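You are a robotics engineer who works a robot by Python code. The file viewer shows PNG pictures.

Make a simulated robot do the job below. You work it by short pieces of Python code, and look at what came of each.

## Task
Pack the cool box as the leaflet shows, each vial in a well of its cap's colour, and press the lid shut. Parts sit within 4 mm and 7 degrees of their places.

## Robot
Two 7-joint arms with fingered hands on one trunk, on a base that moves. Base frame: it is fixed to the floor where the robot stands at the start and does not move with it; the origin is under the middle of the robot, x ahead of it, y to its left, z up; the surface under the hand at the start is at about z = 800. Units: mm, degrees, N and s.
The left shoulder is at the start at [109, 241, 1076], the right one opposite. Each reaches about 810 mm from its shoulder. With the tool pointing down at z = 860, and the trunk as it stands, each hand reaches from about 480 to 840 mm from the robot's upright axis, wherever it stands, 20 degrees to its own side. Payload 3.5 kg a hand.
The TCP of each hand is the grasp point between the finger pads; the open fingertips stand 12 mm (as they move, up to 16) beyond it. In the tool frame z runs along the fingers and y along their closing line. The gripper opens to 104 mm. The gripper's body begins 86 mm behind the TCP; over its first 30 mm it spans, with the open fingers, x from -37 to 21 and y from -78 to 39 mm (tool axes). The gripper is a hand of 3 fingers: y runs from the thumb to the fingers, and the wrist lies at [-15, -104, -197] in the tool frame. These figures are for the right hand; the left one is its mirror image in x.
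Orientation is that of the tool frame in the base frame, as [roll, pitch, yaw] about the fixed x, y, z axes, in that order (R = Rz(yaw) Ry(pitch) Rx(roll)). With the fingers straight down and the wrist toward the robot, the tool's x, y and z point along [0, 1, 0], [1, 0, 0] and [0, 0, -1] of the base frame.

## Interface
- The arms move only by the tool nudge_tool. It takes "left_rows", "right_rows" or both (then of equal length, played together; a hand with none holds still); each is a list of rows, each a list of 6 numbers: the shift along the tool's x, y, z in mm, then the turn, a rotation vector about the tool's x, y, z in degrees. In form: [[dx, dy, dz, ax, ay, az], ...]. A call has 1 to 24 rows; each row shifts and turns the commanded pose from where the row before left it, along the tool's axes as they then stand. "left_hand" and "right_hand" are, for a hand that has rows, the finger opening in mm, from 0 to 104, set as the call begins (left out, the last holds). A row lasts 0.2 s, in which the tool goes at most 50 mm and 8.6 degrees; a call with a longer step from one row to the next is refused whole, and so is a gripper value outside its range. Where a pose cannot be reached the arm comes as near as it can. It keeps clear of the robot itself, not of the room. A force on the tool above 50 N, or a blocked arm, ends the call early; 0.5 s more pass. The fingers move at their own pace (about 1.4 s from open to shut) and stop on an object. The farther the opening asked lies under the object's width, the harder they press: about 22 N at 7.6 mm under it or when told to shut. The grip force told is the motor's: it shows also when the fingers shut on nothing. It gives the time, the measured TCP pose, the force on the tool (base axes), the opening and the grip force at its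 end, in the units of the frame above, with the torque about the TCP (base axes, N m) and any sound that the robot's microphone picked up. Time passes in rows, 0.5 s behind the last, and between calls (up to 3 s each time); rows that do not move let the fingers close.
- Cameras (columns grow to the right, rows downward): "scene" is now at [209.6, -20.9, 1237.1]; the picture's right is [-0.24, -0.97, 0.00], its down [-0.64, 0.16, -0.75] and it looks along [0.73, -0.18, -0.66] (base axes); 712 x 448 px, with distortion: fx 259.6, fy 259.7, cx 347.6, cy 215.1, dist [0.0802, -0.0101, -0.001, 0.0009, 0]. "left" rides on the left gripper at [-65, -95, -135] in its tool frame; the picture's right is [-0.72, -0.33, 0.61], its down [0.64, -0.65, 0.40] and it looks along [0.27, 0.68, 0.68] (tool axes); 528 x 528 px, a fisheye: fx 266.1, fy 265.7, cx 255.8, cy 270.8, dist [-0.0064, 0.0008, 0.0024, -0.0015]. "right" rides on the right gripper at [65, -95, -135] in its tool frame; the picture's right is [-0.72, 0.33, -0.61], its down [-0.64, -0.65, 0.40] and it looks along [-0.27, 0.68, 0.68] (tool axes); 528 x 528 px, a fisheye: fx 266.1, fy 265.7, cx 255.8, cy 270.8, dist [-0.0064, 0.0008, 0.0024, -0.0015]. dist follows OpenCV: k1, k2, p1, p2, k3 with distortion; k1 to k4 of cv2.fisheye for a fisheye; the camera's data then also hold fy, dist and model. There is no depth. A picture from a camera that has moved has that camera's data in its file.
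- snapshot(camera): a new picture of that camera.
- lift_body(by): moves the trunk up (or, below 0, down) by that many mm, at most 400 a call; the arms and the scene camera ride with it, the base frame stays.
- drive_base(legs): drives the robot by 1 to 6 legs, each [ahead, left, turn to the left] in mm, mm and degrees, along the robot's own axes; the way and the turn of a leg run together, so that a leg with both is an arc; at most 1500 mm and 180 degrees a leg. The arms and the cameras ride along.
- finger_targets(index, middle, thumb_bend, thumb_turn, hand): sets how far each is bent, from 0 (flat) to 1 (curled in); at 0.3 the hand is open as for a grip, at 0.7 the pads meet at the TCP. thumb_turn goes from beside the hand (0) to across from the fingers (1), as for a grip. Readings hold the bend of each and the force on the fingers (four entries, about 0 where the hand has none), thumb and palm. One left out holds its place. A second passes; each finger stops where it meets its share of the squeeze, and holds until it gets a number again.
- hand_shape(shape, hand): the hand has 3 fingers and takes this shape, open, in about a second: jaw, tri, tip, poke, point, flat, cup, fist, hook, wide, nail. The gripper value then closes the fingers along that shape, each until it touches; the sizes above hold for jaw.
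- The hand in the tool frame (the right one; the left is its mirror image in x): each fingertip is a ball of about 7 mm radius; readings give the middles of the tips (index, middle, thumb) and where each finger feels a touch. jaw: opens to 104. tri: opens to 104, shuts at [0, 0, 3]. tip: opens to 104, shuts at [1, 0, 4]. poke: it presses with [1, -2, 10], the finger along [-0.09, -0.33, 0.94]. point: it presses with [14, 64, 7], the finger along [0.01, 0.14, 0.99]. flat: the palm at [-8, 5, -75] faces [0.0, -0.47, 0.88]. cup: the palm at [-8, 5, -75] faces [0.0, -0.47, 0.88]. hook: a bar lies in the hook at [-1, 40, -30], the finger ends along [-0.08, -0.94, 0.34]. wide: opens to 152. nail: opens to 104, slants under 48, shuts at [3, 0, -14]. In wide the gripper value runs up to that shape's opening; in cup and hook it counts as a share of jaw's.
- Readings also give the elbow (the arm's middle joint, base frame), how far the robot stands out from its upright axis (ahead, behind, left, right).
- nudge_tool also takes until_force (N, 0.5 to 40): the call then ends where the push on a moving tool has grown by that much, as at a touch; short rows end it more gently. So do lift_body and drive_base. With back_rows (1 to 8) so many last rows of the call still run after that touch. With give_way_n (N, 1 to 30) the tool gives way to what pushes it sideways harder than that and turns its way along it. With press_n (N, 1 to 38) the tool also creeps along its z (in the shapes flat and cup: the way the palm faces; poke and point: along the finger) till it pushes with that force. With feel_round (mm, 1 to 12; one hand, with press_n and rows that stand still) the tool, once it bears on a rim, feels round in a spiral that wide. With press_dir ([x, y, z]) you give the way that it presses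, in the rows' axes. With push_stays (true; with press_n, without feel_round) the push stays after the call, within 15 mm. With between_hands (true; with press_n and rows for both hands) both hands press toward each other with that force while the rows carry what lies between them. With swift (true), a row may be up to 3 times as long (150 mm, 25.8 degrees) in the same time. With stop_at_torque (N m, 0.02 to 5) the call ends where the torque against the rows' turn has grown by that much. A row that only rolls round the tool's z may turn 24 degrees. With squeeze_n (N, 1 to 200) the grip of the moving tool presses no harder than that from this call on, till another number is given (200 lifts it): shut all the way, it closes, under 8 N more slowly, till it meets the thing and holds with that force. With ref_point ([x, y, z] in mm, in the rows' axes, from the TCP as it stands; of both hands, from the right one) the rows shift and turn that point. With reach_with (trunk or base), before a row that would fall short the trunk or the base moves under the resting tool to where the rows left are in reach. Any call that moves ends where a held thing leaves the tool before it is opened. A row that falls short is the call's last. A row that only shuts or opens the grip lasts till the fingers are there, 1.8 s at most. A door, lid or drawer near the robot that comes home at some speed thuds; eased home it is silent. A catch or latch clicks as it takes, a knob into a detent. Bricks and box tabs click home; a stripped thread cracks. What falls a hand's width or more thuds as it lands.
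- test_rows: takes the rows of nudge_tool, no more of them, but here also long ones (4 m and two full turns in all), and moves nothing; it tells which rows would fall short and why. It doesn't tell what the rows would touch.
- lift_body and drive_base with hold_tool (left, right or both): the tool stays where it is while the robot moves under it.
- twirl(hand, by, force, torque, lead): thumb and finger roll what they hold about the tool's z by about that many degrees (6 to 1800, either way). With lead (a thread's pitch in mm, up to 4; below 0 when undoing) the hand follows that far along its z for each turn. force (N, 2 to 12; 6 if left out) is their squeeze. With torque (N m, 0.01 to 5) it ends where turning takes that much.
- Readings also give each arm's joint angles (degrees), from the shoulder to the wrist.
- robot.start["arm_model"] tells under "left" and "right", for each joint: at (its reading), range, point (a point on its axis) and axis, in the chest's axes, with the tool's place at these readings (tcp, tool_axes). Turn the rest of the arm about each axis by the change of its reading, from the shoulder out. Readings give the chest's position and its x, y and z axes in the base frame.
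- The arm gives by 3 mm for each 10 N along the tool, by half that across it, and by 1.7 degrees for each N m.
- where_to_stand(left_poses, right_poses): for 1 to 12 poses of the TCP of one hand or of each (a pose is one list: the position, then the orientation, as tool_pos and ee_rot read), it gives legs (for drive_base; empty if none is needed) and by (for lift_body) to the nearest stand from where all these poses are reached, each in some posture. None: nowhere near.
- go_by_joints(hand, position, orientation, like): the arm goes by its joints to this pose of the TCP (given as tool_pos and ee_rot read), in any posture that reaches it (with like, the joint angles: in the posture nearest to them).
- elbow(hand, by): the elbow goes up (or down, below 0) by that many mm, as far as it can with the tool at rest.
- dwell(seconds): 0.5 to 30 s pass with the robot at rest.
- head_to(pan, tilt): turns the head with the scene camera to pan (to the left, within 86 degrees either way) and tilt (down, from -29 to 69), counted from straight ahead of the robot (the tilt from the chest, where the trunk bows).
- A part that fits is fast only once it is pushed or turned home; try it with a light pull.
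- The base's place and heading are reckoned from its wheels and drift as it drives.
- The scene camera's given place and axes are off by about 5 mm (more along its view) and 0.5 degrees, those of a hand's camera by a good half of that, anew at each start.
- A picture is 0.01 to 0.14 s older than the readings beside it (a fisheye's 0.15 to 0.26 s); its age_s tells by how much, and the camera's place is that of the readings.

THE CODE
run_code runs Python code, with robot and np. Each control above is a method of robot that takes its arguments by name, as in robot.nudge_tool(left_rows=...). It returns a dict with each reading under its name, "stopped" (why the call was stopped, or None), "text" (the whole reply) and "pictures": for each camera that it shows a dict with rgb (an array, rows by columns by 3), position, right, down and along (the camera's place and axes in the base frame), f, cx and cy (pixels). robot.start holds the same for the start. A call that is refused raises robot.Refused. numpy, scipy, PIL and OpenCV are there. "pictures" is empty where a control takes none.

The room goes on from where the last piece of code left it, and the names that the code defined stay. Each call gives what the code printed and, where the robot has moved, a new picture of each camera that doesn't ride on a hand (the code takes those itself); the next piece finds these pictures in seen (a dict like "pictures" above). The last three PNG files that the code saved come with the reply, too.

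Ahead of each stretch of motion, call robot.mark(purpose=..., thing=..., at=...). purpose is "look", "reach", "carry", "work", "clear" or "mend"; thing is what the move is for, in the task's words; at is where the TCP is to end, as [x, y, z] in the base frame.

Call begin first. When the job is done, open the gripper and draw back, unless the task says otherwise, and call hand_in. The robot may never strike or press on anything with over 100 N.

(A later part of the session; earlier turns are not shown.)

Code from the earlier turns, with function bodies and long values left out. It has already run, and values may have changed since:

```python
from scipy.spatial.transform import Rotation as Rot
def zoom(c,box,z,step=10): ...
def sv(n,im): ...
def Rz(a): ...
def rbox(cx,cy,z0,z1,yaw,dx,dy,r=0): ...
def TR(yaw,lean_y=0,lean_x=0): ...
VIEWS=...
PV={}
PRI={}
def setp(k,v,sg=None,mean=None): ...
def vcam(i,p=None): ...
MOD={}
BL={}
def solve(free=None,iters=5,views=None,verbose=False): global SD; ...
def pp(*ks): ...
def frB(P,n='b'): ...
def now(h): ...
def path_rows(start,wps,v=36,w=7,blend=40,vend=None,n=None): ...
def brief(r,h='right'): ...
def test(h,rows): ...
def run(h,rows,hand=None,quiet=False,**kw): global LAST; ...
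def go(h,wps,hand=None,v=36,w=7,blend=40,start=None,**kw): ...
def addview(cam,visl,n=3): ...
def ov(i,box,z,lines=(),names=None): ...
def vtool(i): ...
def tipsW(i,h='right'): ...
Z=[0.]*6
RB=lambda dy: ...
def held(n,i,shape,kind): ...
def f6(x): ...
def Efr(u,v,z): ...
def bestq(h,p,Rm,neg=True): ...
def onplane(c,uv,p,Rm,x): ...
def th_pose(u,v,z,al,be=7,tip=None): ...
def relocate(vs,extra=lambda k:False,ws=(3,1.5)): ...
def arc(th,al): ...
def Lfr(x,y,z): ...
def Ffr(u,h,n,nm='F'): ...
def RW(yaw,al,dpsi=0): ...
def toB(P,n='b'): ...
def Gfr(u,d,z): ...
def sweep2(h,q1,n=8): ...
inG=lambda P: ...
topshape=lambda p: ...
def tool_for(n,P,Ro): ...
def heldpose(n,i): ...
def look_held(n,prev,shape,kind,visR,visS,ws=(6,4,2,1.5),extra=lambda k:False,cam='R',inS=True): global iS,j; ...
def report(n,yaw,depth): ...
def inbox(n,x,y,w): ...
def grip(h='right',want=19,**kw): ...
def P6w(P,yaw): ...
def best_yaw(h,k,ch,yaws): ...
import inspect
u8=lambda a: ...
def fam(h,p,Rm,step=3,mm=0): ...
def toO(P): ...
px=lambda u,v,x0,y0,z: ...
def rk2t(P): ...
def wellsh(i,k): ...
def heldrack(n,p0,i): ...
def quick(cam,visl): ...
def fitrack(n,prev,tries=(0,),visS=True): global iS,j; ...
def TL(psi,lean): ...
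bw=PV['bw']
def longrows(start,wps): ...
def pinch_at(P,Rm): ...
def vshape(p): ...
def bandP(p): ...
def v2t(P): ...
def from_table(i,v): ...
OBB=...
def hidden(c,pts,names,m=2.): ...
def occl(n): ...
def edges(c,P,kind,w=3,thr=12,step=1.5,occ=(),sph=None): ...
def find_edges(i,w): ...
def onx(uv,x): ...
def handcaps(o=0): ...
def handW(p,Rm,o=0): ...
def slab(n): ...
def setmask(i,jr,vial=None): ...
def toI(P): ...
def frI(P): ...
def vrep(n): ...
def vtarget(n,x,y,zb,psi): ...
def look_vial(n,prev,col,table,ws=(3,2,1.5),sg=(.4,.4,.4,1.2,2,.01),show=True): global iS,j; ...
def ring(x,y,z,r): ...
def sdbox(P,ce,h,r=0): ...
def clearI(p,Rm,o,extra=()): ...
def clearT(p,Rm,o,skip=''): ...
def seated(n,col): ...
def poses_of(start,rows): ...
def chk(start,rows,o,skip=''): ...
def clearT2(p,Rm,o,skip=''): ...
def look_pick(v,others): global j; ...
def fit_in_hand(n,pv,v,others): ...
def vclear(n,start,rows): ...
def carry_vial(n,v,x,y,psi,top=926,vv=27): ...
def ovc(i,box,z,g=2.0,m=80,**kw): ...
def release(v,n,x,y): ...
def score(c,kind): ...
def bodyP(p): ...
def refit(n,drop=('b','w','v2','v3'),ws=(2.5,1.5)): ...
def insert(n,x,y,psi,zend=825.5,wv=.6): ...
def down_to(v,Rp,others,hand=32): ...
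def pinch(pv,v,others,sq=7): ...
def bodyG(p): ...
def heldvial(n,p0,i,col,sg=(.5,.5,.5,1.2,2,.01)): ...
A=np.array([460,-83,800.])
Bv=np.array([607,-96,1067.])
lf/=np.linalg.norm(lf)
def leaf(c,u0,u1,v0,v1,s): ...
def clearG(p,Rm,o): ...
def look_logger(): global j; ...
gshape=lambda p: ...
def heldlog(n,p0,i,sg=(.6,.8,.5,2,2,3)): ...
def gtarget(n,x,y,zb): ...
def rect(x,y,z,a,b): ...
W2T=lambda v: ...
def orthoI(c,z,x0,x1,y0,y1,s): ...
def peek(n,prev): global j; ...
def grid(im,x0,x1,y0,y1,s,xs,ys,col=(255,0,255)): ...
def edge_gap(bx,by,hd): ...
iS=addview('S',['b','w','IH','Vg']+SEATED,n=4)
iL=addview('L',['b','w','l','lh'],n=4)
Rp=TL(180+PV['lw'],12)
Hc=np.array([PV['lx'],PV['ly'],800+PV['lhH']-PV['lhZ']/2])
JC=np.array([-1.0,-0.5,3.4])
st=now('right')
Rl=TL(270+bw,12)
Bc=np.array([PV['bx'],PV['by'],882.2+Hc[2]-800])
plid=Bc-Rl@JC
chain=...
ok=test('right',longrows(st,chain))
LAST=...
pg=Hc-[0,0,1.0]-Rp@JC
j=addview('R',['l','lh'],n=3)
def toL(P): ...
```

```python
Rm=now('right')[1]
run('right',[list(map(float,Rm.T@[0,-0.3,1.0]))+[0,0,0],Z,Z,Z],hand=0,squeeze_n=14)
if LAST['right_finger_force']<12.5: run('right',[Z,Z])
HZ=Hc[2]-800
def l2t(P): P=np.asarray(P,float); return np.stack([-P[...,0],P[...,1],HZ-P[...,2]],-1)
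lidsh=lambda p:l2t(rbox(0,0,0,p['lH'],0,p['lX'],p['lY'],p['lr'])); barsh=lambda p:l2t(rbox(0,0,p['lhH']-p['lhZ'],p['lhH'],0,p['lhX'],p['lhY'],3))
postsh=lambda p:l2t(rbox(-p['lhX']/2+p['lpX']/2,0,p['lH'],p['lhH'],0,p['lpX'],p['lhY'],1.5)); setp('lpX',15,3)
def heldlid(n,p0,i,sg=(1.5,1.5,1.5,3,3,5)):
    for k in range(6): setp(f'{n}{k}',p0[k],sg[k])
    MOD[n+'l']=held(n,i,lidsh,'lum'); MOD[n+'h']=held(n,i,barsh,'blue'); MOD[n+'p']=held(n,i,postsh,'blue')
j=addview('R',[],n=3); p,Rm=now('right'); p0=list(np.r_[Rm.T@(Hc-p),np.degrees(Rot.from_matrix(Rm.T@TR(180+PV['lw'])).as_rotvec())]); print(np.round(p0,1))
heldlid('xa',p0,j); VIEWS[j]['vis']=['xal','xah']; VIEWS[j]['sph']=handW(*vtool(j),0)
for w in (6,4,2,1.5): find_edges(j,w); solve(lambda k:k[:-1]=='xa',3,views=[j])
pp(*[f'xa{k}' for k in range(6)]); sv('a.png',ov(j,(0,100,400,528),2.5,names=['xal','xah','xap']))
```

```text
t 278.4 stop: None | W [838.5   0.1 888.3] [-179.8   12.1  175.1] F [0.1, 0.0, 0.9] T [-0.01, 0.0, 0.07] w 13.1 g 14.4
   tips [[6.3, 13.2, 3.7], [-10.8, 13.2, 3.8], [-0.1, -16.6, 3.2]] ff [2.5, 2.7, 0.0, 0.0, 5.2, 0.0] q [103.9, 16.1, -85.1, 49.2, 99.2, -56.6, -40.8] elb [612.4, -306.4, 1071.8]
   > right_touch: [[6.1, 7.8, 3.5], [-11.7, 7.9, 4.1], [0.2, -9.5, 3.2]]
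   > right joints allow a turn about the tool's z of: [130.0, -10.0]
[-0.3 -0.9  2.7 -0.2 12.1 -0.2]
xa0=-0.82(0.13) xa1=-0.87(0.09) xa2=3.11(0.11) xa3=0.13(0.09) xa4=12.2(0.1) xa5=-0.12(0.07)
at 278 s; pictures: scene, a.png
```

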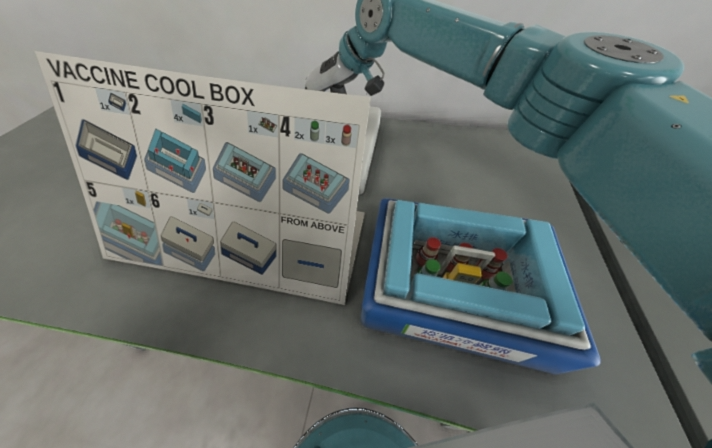

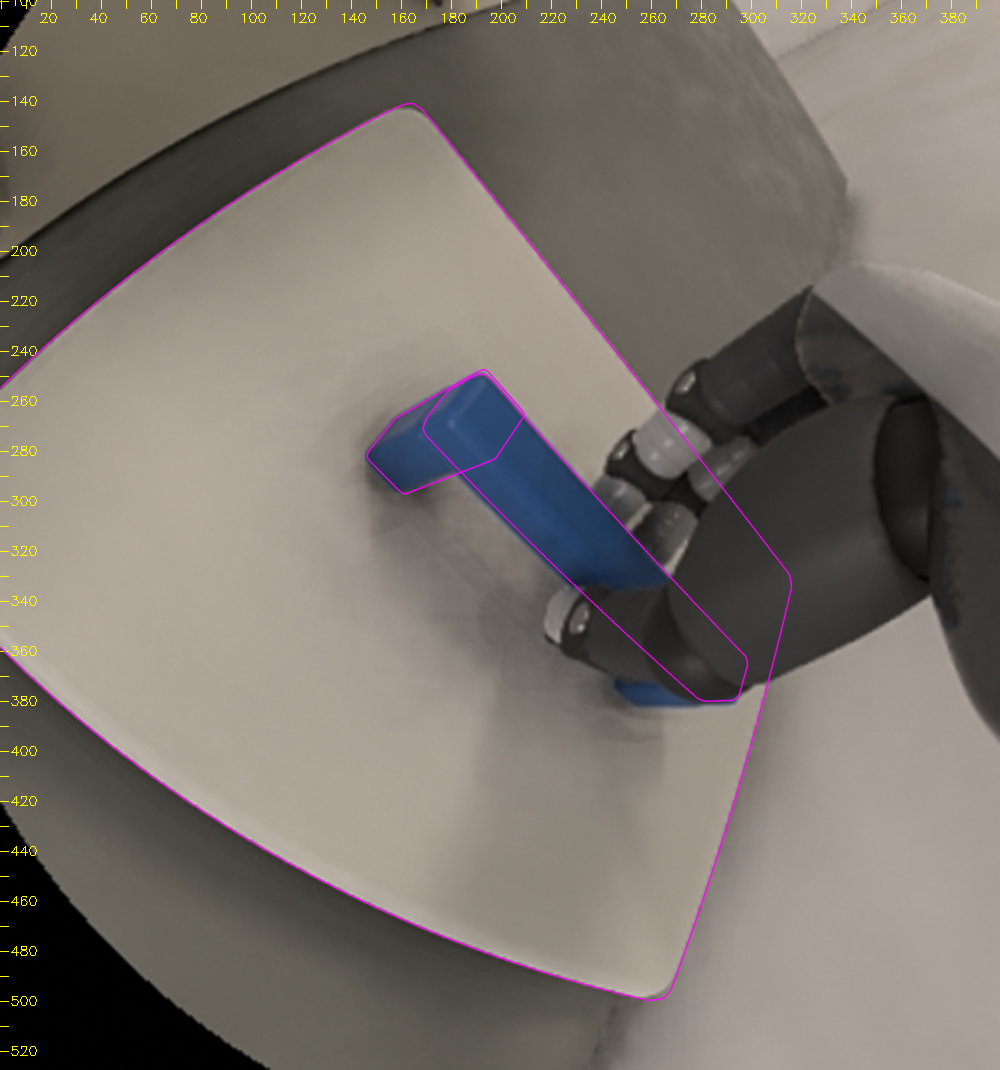

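```python
for k in range(3):
    run('right',[Z,Z],quiet=True); print(LAST['right_finger forces'])
    if LAST['right_finger forces'][4]>11: break
robot.mark(purpose='carry',thing='lid',at=[float(x) for x in plid])
if LAST['right_finger forces'][4]>10:
    st=now('right'); go('right',[(st[0]+[-2,-4,26],st[1])],v=9,w=3)
    def fitlid(n,prev,ws=(6,4,2,1.5),visR=()):
        global j
        j=addview('R',list(visR),n=3); heldlid(n,[PV[f'{prev}{k}'] for k in range(6)],j); VIEWS[j]['vis']+=[n+'l',n+'h']; VIEWS[j]['sph']=handW(*vtool(j),0)
        for w in ws: find_edges(j,w); solve(lambda k:k[:-1]==n,3,views=[j])
        pp(*[f'{n}{k}' for k in range(6)]); print({k[1]:len(v[0]) for k,v in BL.items() if k[0]==j})
    fitlid('xb','xa',(10,6,4,2,1.5)); sv('a.png',ov(j,(0,100,400,528),2.5,names=['xbl','xbh','xbp']))
```

```text
[7.7, 6.2, 0.0, 0.0, 12.7, 0.0]
5 rows: every row is in reach
t 280.3 stop: None | W [836.9  -4.  913.4] [-179.8   12.1  175. ] F [0.6, 0.9, -2.9] T [-0.03, 0.02, 0.02] w 12.6 g 14.1
   tips [[6.2, 11.4, 4.1], [-9.8, 11.4, 4.7], [0.9, -16.4, 3.2]] ff [7.3, 5.2, 0.0, 0.0, 12.4, 0.0] q [106.1, 16.9, -84.0, 50.3, 99.2, -59.1, -39.6] elb [607.2, -307.6, 1083.7]
   > right_touch: [[6.1, 8.0, 4.1], [-10.1, 6.8, 4.1], [1.1, -11.0, 3.2]]
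   > right joints allow a turn about the tool's z of: [130.0, -10.0]
xb0=-0.25(0.12) xb1=-0.83(0.09) xb2=3.16(0.11) xb3=-0.25(0.09) xb4=12.4(0.1) xb5=0.51(0.07)
{'xbl': 497, 'xbh': 79}
at 280 s; pictures: scene, a.png
```

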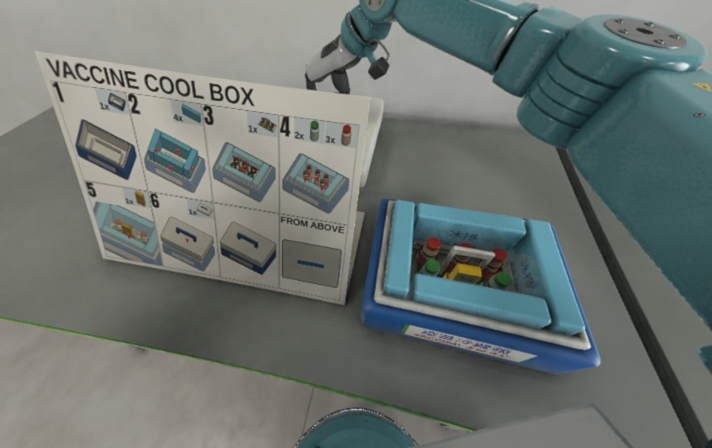

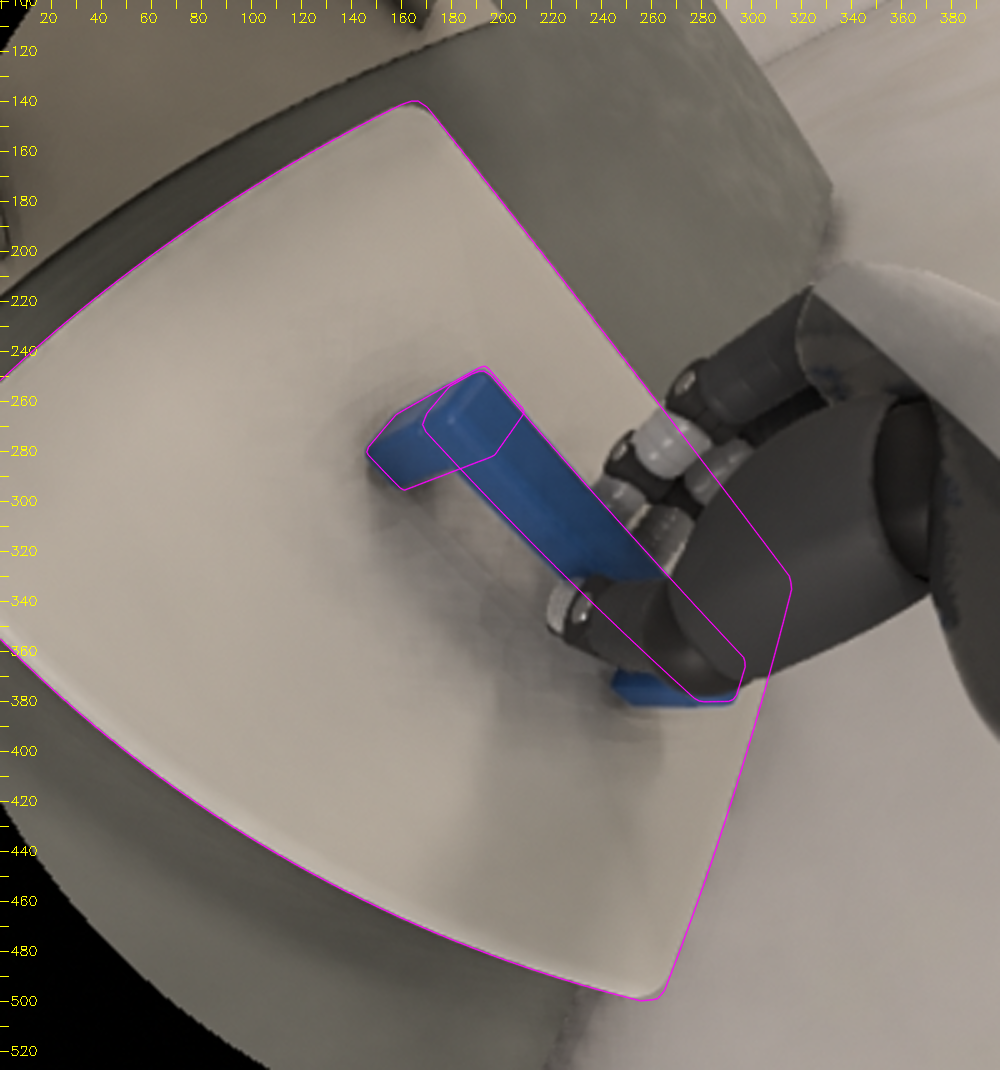

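```python
st=vtool(j)
lw=[([824,-110,978],176),([778,-265,1018],198),([690,-300,1020],238),([595,-270,1016],263),([PV['bx'],PV['by'],917+HZ],270+bw)]
wps=[tool_for('xb',np.array(p,float),TR(y)) for p,y in lw]
rows=path_rows(st,wps,v=28,w=6.5,blend=50); print(len(rows))
cs=np.array([[134,101.5],[134,-101.5],[-134,-101.5],[-134,101.5],[134,101.5]]); per=np.concatenate([np.linspace(a,b,25) for a,b in zip(cs[:-1],cs[1:])])
LP=np.concatenate([l2t(np.c_[per,np.full(len(per),z)]) for z in (0,26,52)])
def lidpts(n,p,Rm): return (LP@Rot.from_rotvec(np.radians([PV[f'{n}{a}'] for a in (3,4,5)])).as_matrix().T+[PV[f'{n}{a}'] for a in range(3)])@Rm.T+p
EL=np.concatenate([np.linspace(A+lf*u,Bv+lf*u,40) for u in (0,40,80,160)]+[np.linspace([649,-12,803],[590,-8,1030],30)])
for p,Rm in poses_of(st,rows):
    Q=lidpts('xb',p,Rm); Qb=toB(Q)
    S=np.r_[handW(p,Rm,0),[np.r_[p+Rm@np.array(q),r] for q,r in (([0,10,-95],32),([-5,-40,-125],40),([-15,-104,-197],55),([65,-95,-135],25))]]
    print(np.round(p),'leaflet',round(np.linalg.norm(Q[:,None]-EL[None],axis=2).min()),'hand',round((np.linalg.norm(S[:,None,:3]-EL[None],axis=2)-S[:,3:]).min()),'wall',round((990+(Q[:,1]+310)*.088-Q[:,0]).min()),'box',round(min(sdbox(Qb,[0,0,841],[101,135,41]).min(),sdbox(Qb,[0,0,865],[77,110,42.7]).min())),'bottom',round(Q[:,2].min()))
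test('right',rows)
```

```text
25
[837. -13. 919.] leaflet 59 hand 108 wall 44 box 65 bottom 829
[834. -31. 930.] leaflet 61 hand 106 wall 45 box 60 bottom 841
[831. -55. 946.] leaflet 63 hand 108 wall 46 box 58 bottom 856
[827. -78. 960.] leaflet 66 hand 116 wall 47 box 57 bottom 871
[ 823. -102.  974.] leaflet 66 hand 128 wall 48 box 55 bottom 885
[ 817. -127.  984.] leaflet 61 hand 148 wall 48 box 53 bottom 895
[ 810. -153.  992.] leaflet 68 hand 157 wall 46 box 48 bottom 904
[ 802. -179.  999.] leaflet 91 hand 159 wall 47 box 41 bottom 910
[ 795. -205. 1006.] leaflet 89 hand 165 wall 48 box 38 bottom 917
[ 786. -231. 1012.] leaflet 98 hand 175 wall 50 box 32 bottom 924
[ 774. -255. 1018.] leaflet 118 hand 185 wall 56 box 26 bottom 929
[ 762. -269. 1021.] leaflet 138 hand 188 wall 63 box 24 bottom 932
[ 748. -276. 1022.] leaflet 146 hand 187 wall 75 box 25 bottom 933
[ 734. -282. 1022.] leaflet 145 hand 186 wall 89 box 26 bottom 933
[ 720. -288. 1022.] leaflet 138 hand 187 wall 106 box 26 bottom 934
[ 705. -293. 1023.] leaflet 125 hand 186 wall 125 box 26 bottom 934
[ 691. -294. 1023.] leaflet 105 hand 184 wall 146 box 26 bottom 934
[ 668. -292. 1022.] leaflet 75 hand 177 wall 178 box 26 bottom 933
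[ 644. -286. 1021.] leaflet 44 hand 170 wall 214 box 25 bottom 932
[ 620. -279. 1020.] leaflet 33 hand 165 wall 251 box 23 bottom 931
[ 597. -272. 1018.] leaflet 39 hand 163 wall 289 box 21 bottom 929
[ 570. -265. 1015.] leaflet 35 hand 161 wall 318 box 18 bottom 926
[ 545. -258. 1010.] leaflet 32 hand 159 wall 346 box 14 bottom 921
[ 528. -254. 1007.] leaflet 29 hand 156 wall 364 box 19 bottom 918
[ 520. -252. 1006.] leaflet 28 hand 155 wall 372 box 26 bottom 917
Traceback (most recent call last):
  File "code183", line 13, in <module>
    test('right',rows)
    ~~~~^^^^^^^^^^^^^^
  File "code19", line 41, in test
    t=robot.test_rows(**{h+'_rows':rows})['text']; print(len(rows),'rows:',t.split('\n')[0]); return 'every row' in t
      ~~~~~~~~~~~~~~~^^^^^^^^^^^^^^^^^^^^
Refused: the rows must be a list of 1 to 24 entries
at 280 s; pictures: none, as the robot has not moved
```

```python
rows=path_rows(st,wps,v=30,w=7,blend=50); print(len(rows))
if len(rows)<=24 and test('right',rows):
    run('right',rows+[Z]*(24-len(rows)))
```

```text
24
24 rows: every row is in reach
t 285.6 stop: None | W [ 521.7 -253.6 1006.1] [-179.5   12.4  -93.8] F [-0.4, 0.1, -3.0] T [-0.02, 0.04, 0.01] w 11.8 g 14.2
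   tips [[6.6, 13.9, 3.7], [-12.6, 12.1, 3.6], [0.4, -14.9, 3.1]] ff [7.6, 6.6, 0.0, 0.0, 14.1, 0.1] q [107.0, 62.3, -66.7, 119.4, 142.8, -101.3, -89.8] elb [546.3, -536.5, 1092.7]
   > right_touch: [[6.5, 8.3, 4.3], [-11.6, 6.7, 3.7], [-0.2, -10.2, 2.7]]
   > right joints allow a turn about the tool's z of: [90.0, -110.0]
at 286 s; pictures: scene
```

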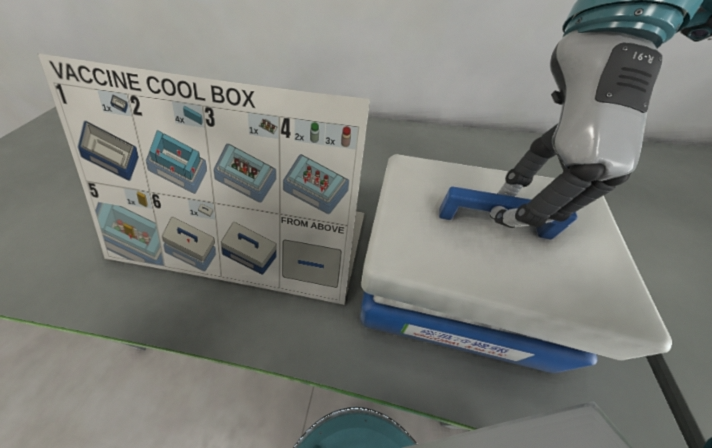

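```python
LAST=robot.dwell(seconds=0.5)
_occl0=occl
def occl(n):
    if n in('b','w') and LIDON[0]: return ['lid']
    if n[0]=='x': return []
    return _occl0(n)
LIDON=[True]
def look_lid(n,prev,ws=(6,4,2,1.5)):
    global j,iS,iL
    fitlid(n,prev,ws)
    P,Ro=heldpose(n,j); q=toB(P); OBB['lid']=([q[0],q[1],q[2]-HZ+26.1],[101.5,134,26.1])
    iS=addview('S',['b',n+'l',n+'h'],n=4); iL=addview('L',['b',n+'l',n+'h'],n=4)
    for i in (iS,iL): VIEWS[i]['sph']=np.r_[handW(*vtool(j),0),[np.r_[vtool(j)[0]+vtool(j)[1]@np.array(q),r] for q,r in (([0,10,-95],34),([-5,-40,-125],42),([-15,-104,-197],55))]]
    VIEWS[iL]['vis']=[]
    e=relocate([j,iS],lambda k:k[:-1]==n,(4,3,2,1.5)); lrep(n); print(round(e,2),{k[1]:len(v[0]) for k,v in BL.items() if k[0]==iS})
def lrep(n):
    P,Ro=heldpose(n,j); print('handle',np.round(toB(P),1),'lid bottom',np.round(toB(P+Ro@[0,0,HZ]),1),'rot',np.round(np.degrees(Rot.from_matrix(Rz(-bw)@Ro@RB(270).T@Rz(bw)).as_rotvec()),2),'vtool-read',np.round(vtool(j)[0]-now('right')[0],1)); pp(*[f'{n}{k}' for k in range(6)])
look_lid('xc','xb')
sv('a.png',ov(j,(0,0,528,528),2)); sv('b.png',ov(iS,(330,130,700,400),3)); sv('c.png',ov(iL,(400,80,528,330),4,names=['b','xcl','xch']))
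```

```text
xc0=-1.06(0.13) xc1=-0.46(0.10) xc2=3.46(0.12) xc3=0.36(0.10) xc4=11.6(0.1) xc5=2.70(0.07)
{'xcl': 494, 'xch': 84}
handle [   0.6   -0.7 1003.6] lid bottom [  1.1   0.6 917.9] rot [ 0.9 -0.3 -2. ] vtool-read [-0.5  0.3  0.6]
xc0=-1.08(0.12) xc1=-0.56(0.10) xc2=3.34(0.12) xc3=0.20(0.09) xc4=11.5(0.1) xc5=2.71(0.06)
0.18 {'b': 153, 'xcl': 377, 'xch': 84}
at 286 s; pictures: scene, a.png, b.png, c.png
```

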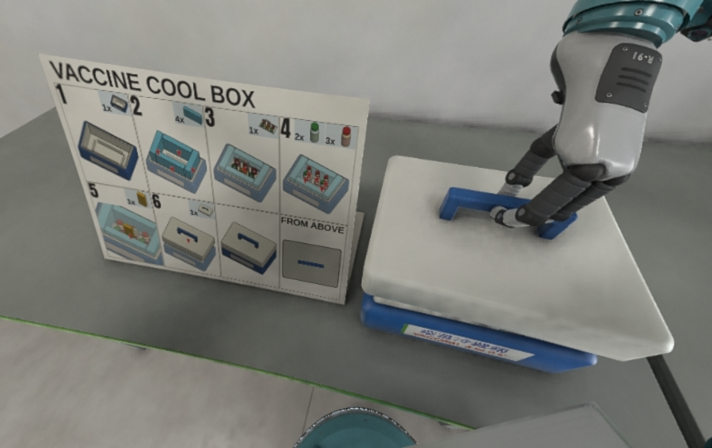

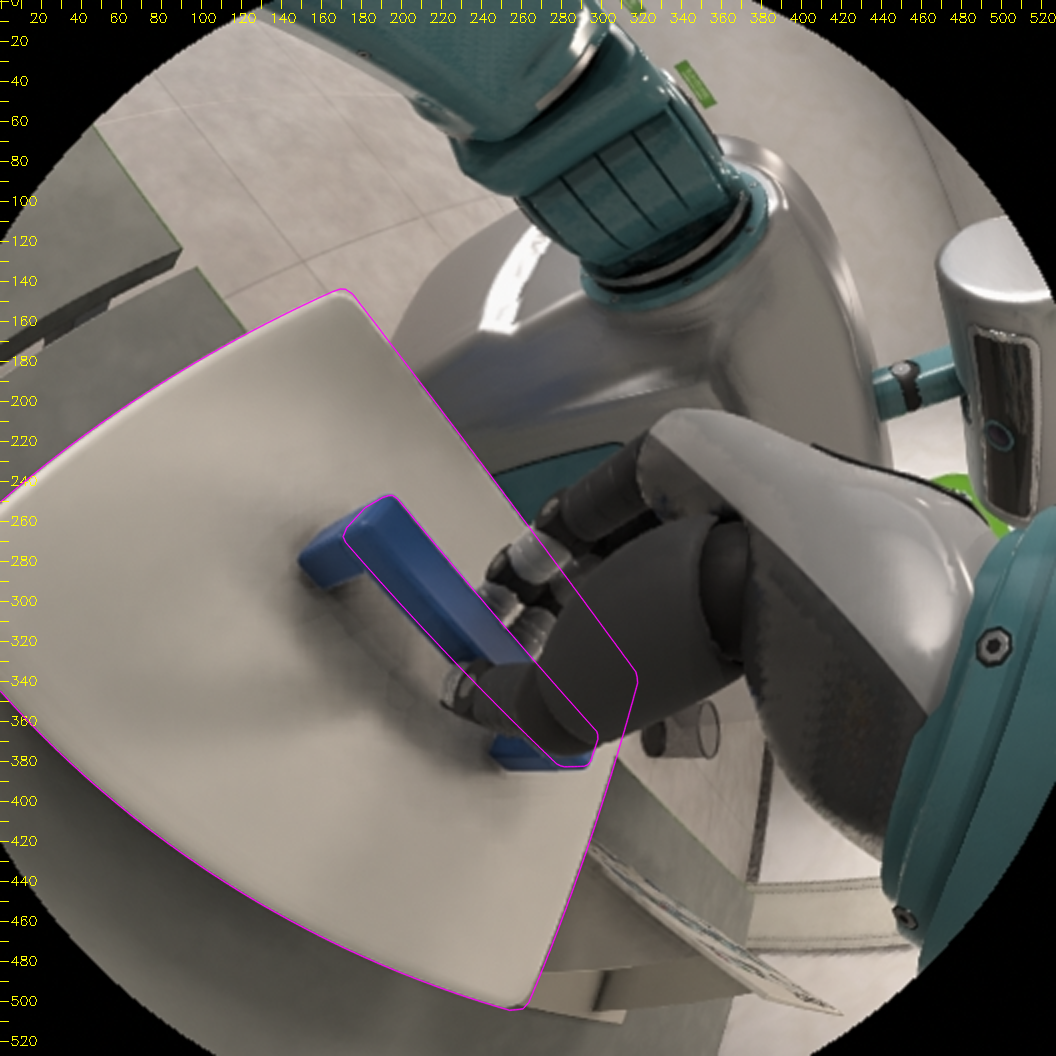

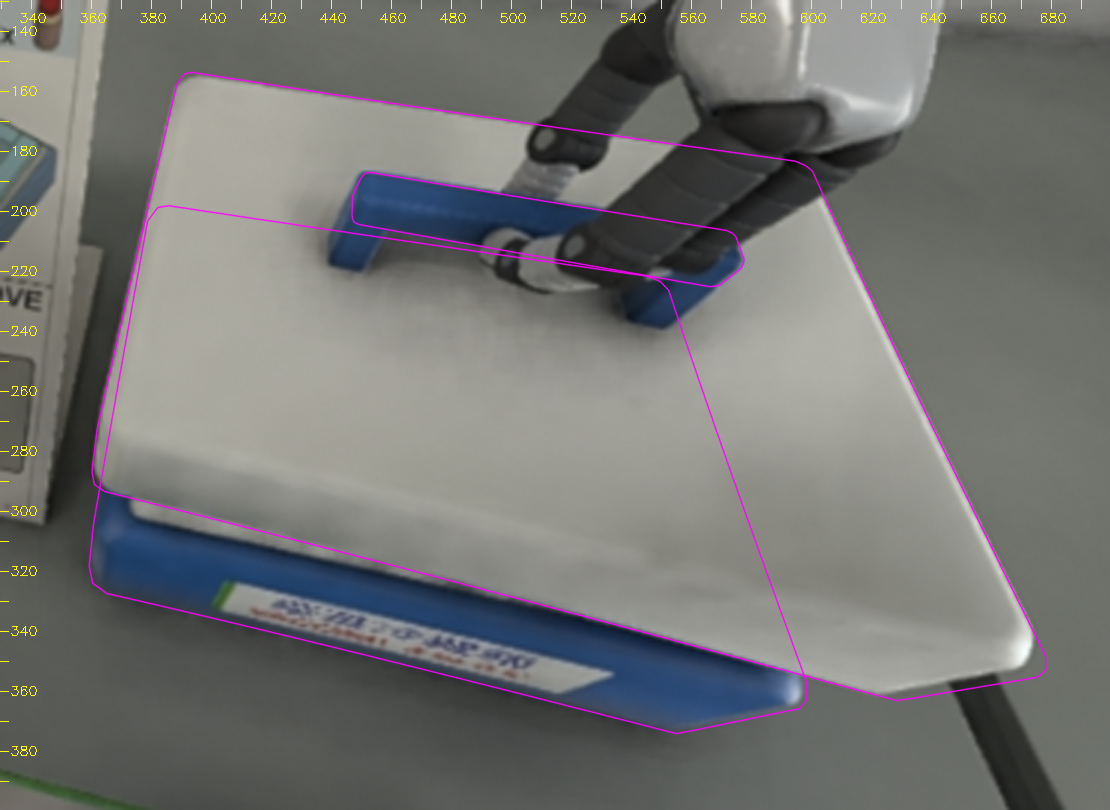

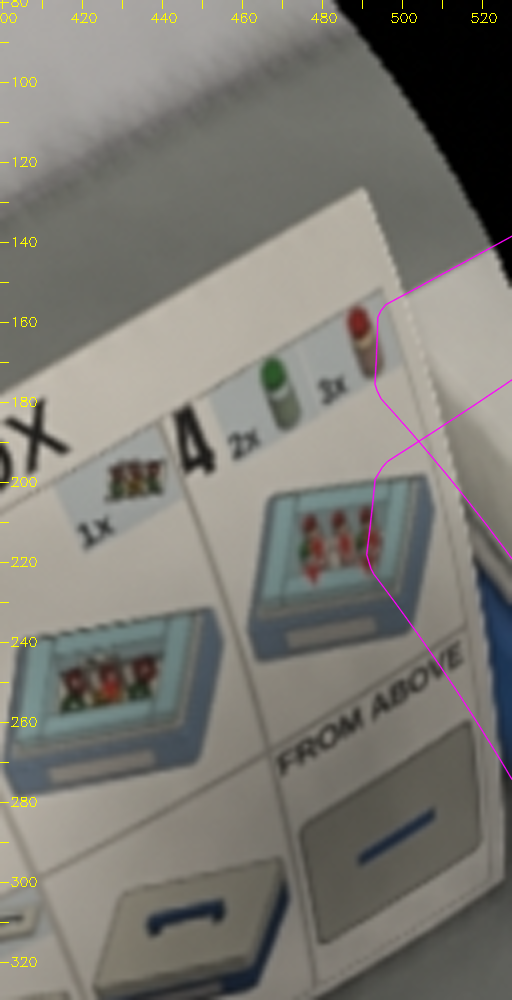

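```python
PRI['lr']=(10.8,3)
lv=[i for i in range(len(VIEWS)-16,len(VIEWS)) if any(n in VIEWS[i]['vis'] for n in('l','xal','xbl','xcl'))]; print(lv)
PV['lr']=10; PV['lX']=269.5
for w in (2.5,1.5):
    for i in (j,iS): find_edges(i,w)
    solve(lambda k:k in('lr','lX','lY','lH') or k[:-1] in('xa','xb','xc') or any(k.startswith(f'n{i}_') for i in lv),3,views=lv)
pp('lr','lX','lY','lH'); lrep('xc')
sv('b.png',ov(iS,(330,130,700,400),3))
def ltarget(n,x,y,zb,dy=0): return tool_for(n,frB([x,y,zb+HZ]),RB(270+dy))
rows=path_rows(vtool(j),[ltarget('xc',0,0,912),ltarget('xc',0,0,892)],v=5,w=1.2,blend=3)+[Z]
if test('right',rows): run('right',rows,until_force=4)
```

```text
[145, 146, 147, 148, 149, 150, 151, 152]
lr=6.6(0.6) lX=267.6(0.4) lY=202.8(0.3) lH=51.9(0.3)
handle [   0.6   -0.7 1003.7] lid bottom [  1.    0.6 918. ] rot [ 0.8 -0.2 -1.9] vtool-read [-0.7  0.4  0.4]
xc0=-1.07(0.11) xc1=-0.70(0.15) xc2=3.14(0.18) xc3=0.12(0.10) xc4=11.6(0.1) xc5=2.69(0.06)
9 rows: every row is in reach
t 288.1 stop: None | W [ 518.8 -251.1  980.5] [-180.    11.4  -92.3] F [0.8, 0.0, -2.4] T [-0.02, 0.03, -0.02] w 11.8 g 14.1
   tips [[5.3, 12.0, 3.5], [-12.6, 12.1, 3.6], [0.4, -14.9, 3.1]] ff [7.1, 7.2, 0.0, 0.0, 14.2, 0.0] q [103.5, 61.8, -67.9, 120.9, 139.7, -100.2, -91.8] elb [545.8, -533.1, 1084.4]
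   > right_touch: [[6.2, 7.6, 3.9], [-11.7, 6.8, 3.4], [-0.9, -9.7, 2.1]]
   > right joints allow a turn about the tool's z of: [90.0, -110.0]
at 288 s; pictures: scene, b.png
```

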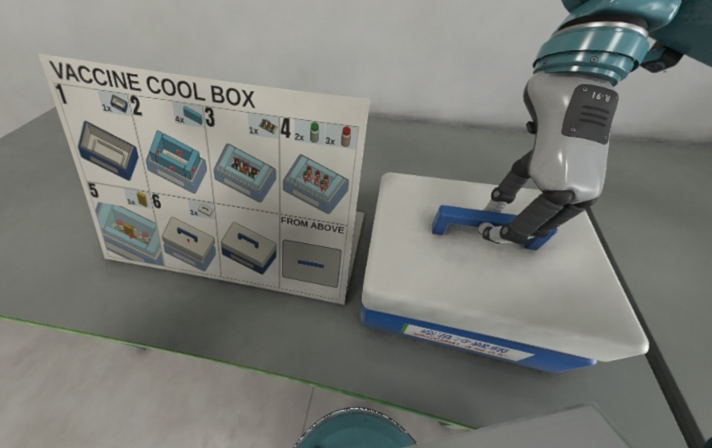

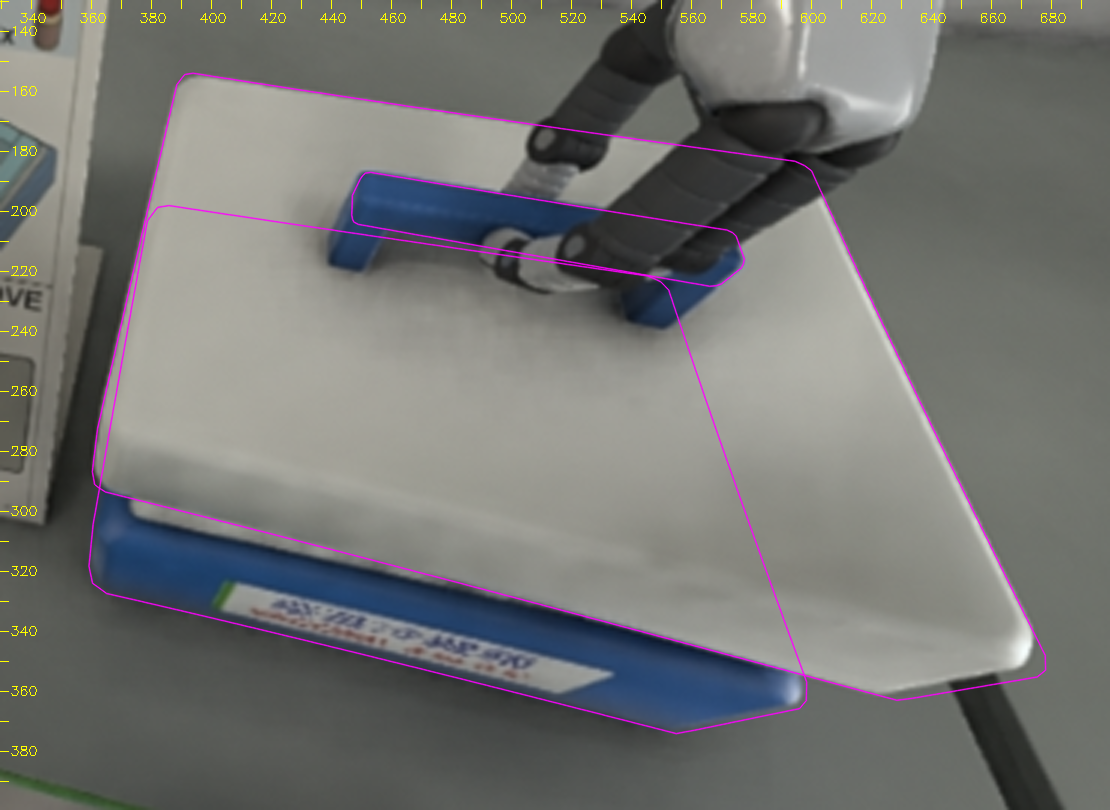

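```python
def rbox2(dx,dy,z0,z1,R,r,rb=None):
    rb=r if rb is None else rb; out=[]
    for sx,sy,a0 in ((1,1,0),(-1,1,90),(-1,-1,180),(1,-1,270)):
        for a in np.radians(a0+np.linspace(0,90,6)):
            for e in np.radians(np.linspace(0,90,4)):
                for z,rr in ((z1-r+r*np.sin(e),R-r+r*np.cos(e)),(z0+rb-rb*np.sin(e),R-rb+rb*np.cos(e))):
                    out.append([sx*(dx/2-R)+rr*np.cos(a),sy*(dy/2-R)+rr*np.sin(a),z])
    return np.array(out)
setp('lR',13,4); setp('lrb',3,3); PRI['lr']=(6.6,2)
lidsh=lambda p:l2t(rbox2(p['lX'],p['lY'],0,p['lH'],p['lR'],p['lr'],p['lrb']))
MOD['xcl']=held('xc',lv[-2] if VIEWS[lv[-2]]['cam']=='R' else lv[-1],lidsh,'lum'); jc,iSc=j,iS
look_lid('xd','xc')
vs=[jc,iSc,j,iS]
for w in (4,2.5,1.5):
    for i in vs: find_edges(i,w)
    solve(lambda k:k in('lr','lR','lrb','lX','lY') or k[:-1] in('xc','xd') or any(k.startswith(f'n{i}_') for i in vs),3,views=vs)
pp('lr','lR','lrb','lX','lY','lH'); lrep('xd')
sv('b.png',ov(iS,(330,140,680,400),3.1)); sv('a.png',np.concatenate([zoom(vcam(iS),(345,270,425,350),7),zoom(vcam(iS),(570,310,650,390),7)],1))
```

```text
xd0=-1.29(0.12) xd1=-0.70(0.10) xd2=3.21(0.12) xd3=0.27(0.10) xd4=11.5(0.1) xd5=1.95(0.07)
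{'xdl': 493, 'xdh': 75}
handle [ -0.6   1.5 977.5] lid bottom [ -0.4   1.1 891.8] rot [-0.3 -0.1  0.5] vtool-read [ 0.8 -0.1 -0.1]
xd0=-1.44(0.14) xd1=-0.75(0.09) xd2=3.22(0.11) xd3=0.24(0.09) xd4=11.6(0.1) xd5=1.95(0.06)
0.22 {'b': 161, 'xdl': 459, 'xdh': 76}
lr=7.4(0.3) lR=13.8(0.7) lrb=6.8(0.8) lX=267.5(0.4) lY=202.9(0.4) lH=51.9(0.0)
handle [ -1.1   1.4 977.9] lid bottom [ -1.2   1.1 892.2] rot [-0.2  0.   0.5] vtool-read [0.2 0.1 0.1]
xd0=-1.28(0.12) xd1=-0.84(0.19) xd2=2.93(0.21) xd3=0.11(0.09) xd4=11.5(0.1) xd5=1.92(0.06)
at 288 s; pictures: b.png, a.png
```

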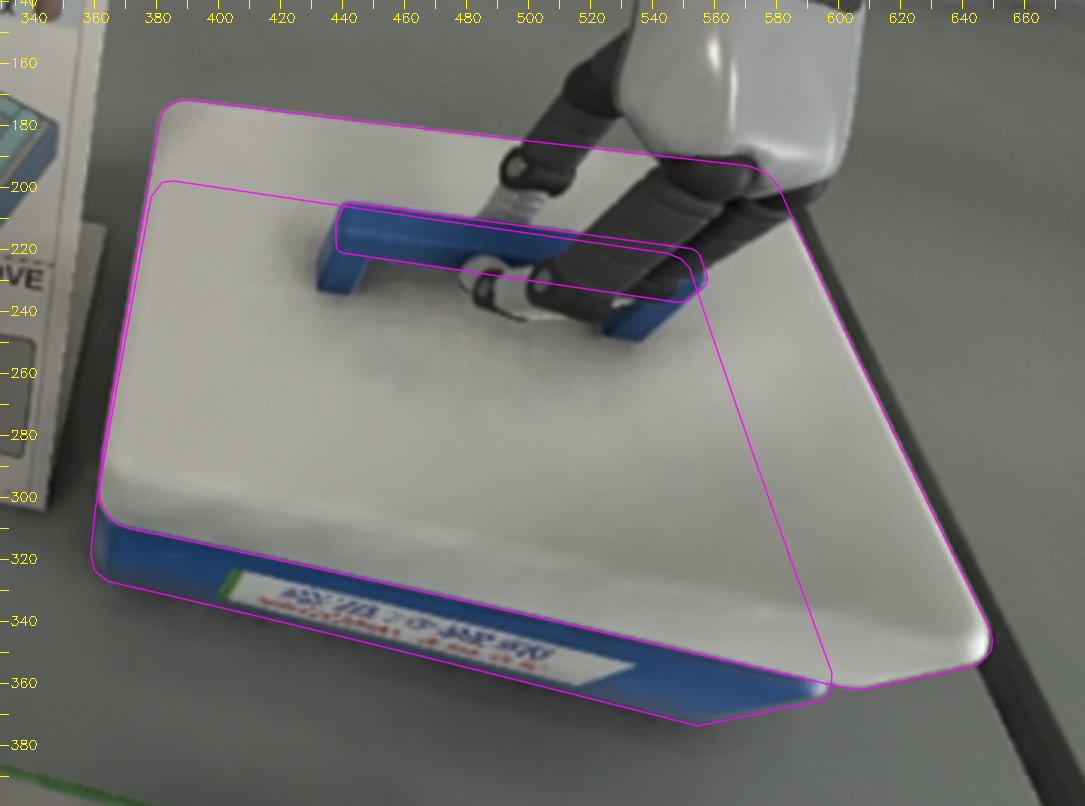

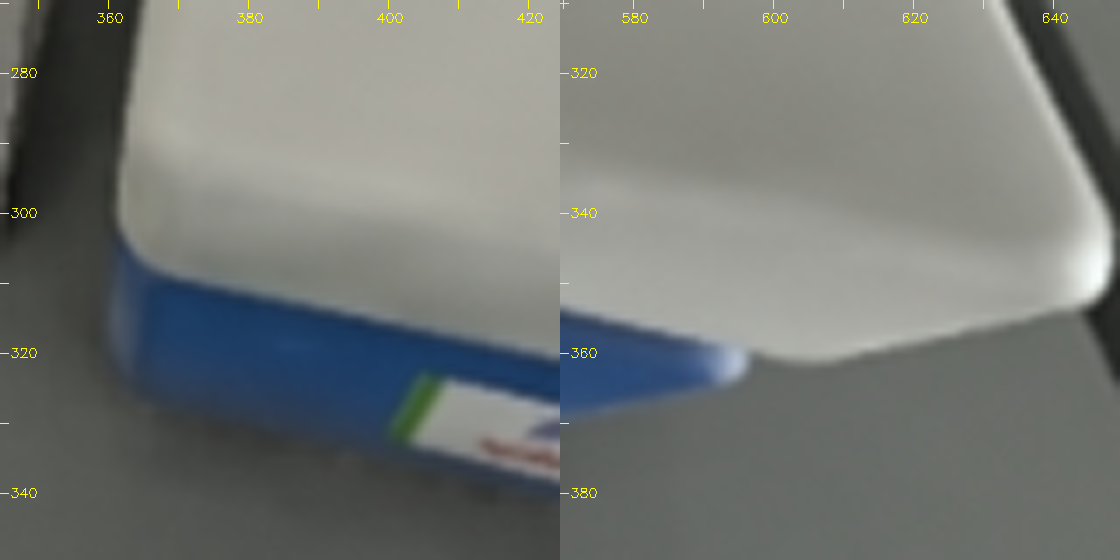

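```python
st=vtool(j); st=(st[0]+Rz(bw)@[0.3,0,0],st[1])
rows=path_rows(st,[ltarget('xd',0,0,891),ltarget('xd',0,0,879.5)],v=1.8,w=.5,blend=.5)
if test('right',rows): run('right',rows,until_force=6)
look_lid('xe','xd',(3,2,1.5))
sv('b.png',ov(iS,(330,140,680,400),3.1))
```

```text
10 rows: every row is in reach
t 290.3 stop: None | W [ 520.8 -253.5  969.6] [-179.9   12.   -92.7] F [0.2, 0.5, 2.3] T [-0.01, 0.0, 0.0] w 11.6 g 14.1
   tips [[5.3, 12.0, 3.5], [-10.7, 12.4, 4.0], [-1.2, -15.2, 2.4]] ff [6.7, 8.1, 0.0, 0.1, 15.1, 0.0] q [103.5, 63.5, -70.0, 121.7, 138.7, -98.6, -93.8] elb [541.8, -542.7, 1080.5]
   > right_touch: [[6.1, 7.9, 3.9], [-10.8, 7.2, 3.5], [-0.5, -10.0, 3.4]]
   > right joints allow a turn about the tool's z of: [80.0, -110.0]
xe0=-1.08(0.11) xe1=-0.86(0.10) xe2=2.66(0.12) xe3=0.22(0.10) xe4=11.6(0.1) xe5=1.62(0.07)
{'xel': 493, 'xeh': 78}
handle [  0.1  -0.6 967.4] lid bottom [  0.3  -0.4 881.7] rot [ 0.2 -0.1  0.3] vtool-read [-0.8  0.5  0.2]
xe0=-1.21(0.11) xe1=-0.87(0.09) xe2=2.68(0.11) xe3=0.22(0.09) xe4=11.7(0.1) xe5=1.61(0.06)
0.13 {'b': 149, 'xel': 442, 'xeh': 74}
at 290 s; pictures: scene, b.png
```

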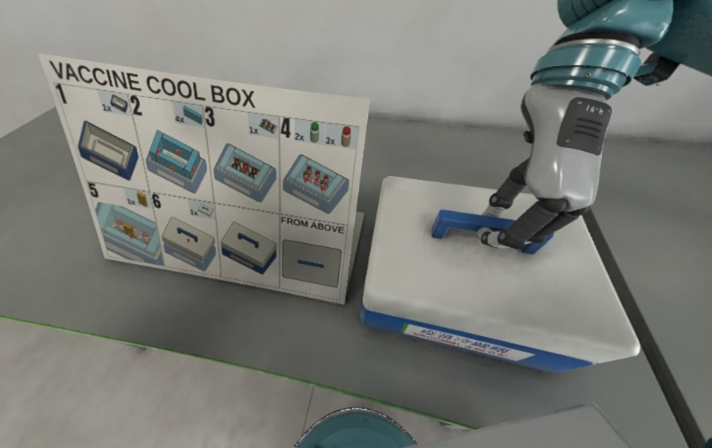

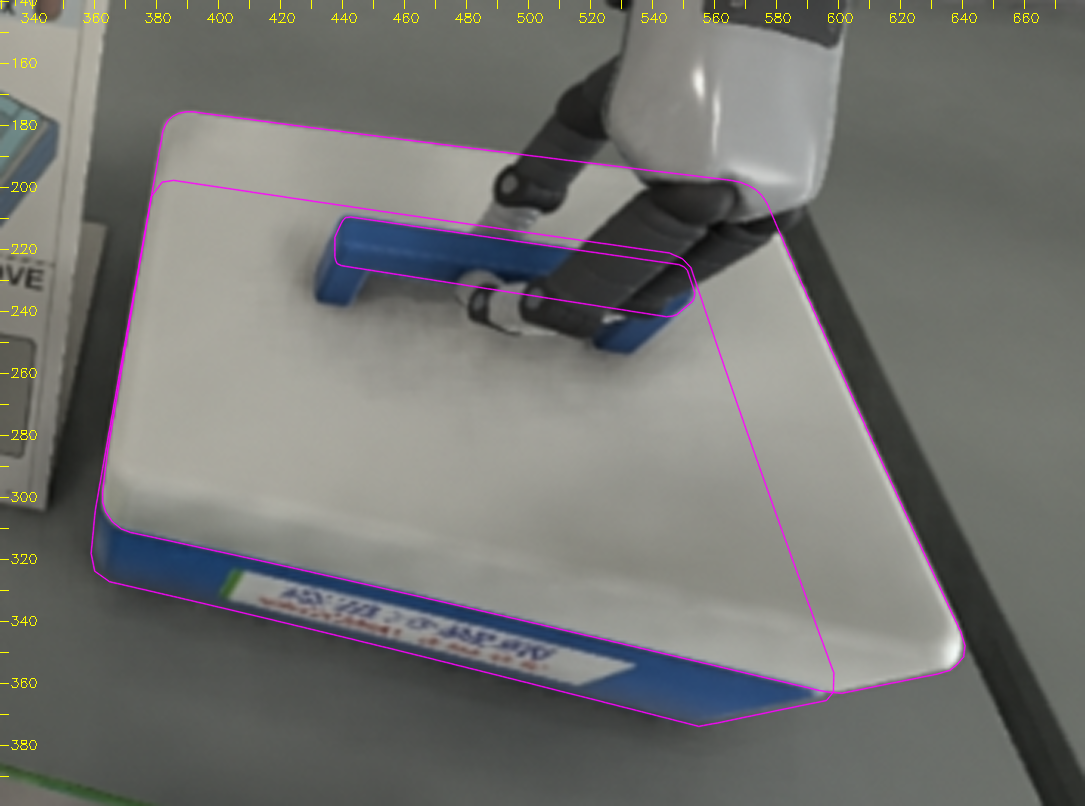

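```python
robot.mark(purpose='work',thing='lid',at=[521,-253,966])
Rm=now('right')[1]; DN=lambda s:list(map(float,Rm.T@[0,0,-s]))+[0,0,0]
run('right',[Z]+[DN(1.0)]*11,until_force=22,squeeze_n=20)
look_lid('xf','xe',(4,3,2,1.5))
sv('b.png',ov(iS,(330,140,680,400),3.1)); sv('a.png',ov(j,(120,200,360,440),4))
```

```text
t 293.5 stop: stopped in row 12 (right hand): the force on the tool changed by as much as was asked; the commanded pose now lies on the row's line, as far along as the tool got | W [ 520.3 -252.5  968.6] [-179.7   12.2  -92.9] F [1.4, 1.0, 1.4] T [0.0, -0.01, -0.01] w 11.6 g 20.1
   tips [[5.7, 12.0, 3.6], [-12.1, 12.4, 3.7], [0.2, -15.0, 3.5]] ff [11.0, 7.4, 0.0, 0.0, 19.8, 0.1] q [102.9, 63.8, -69.4, 122.2, 138.3, -98.2, -93.9] elb [540.6, -540.4, 1081.8]
   > right_touch: [[6.4, 7.1, 2.9], [-11.5, 6.6, 4.4], [0.5, -10.9, 2.9]]
   > right joints allow a turn about the tool's z of: [80.0, -110.0]
   > heard: snap
   > stopped in row 12 (right hand): the force on the tool changed by as much as was asked; the commanded pose now lies on the row's line, as far along as the tool got
xf0=-0.80(0.11) xf1=-1.29(0.10) xf2=2.11(0.11) xf3=-0.04(0.10) xf4=12.1(0.1) xf5=1.54(0.07)
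{'xfl': 494, 'xfh': 75}
handle [  0.1   0.1 966.5] lid bottom [  0.2   0.2 880.8] rot [ 0.1 -0.1  0.3] vtool-read [-0.6  0.7 -0.2]
xf0=-0.85(0.11) xf1=-1.28(0.09) xf2=2.13(0.11) xf3=-0.03(0.09) xf4=12.2(0.1) xf5=1.53(0.06)
0.13 {'b': 143, 'xfl': 441, 'xfh': 72}
at 294 s; pictures: scene, b.png, a.png
```

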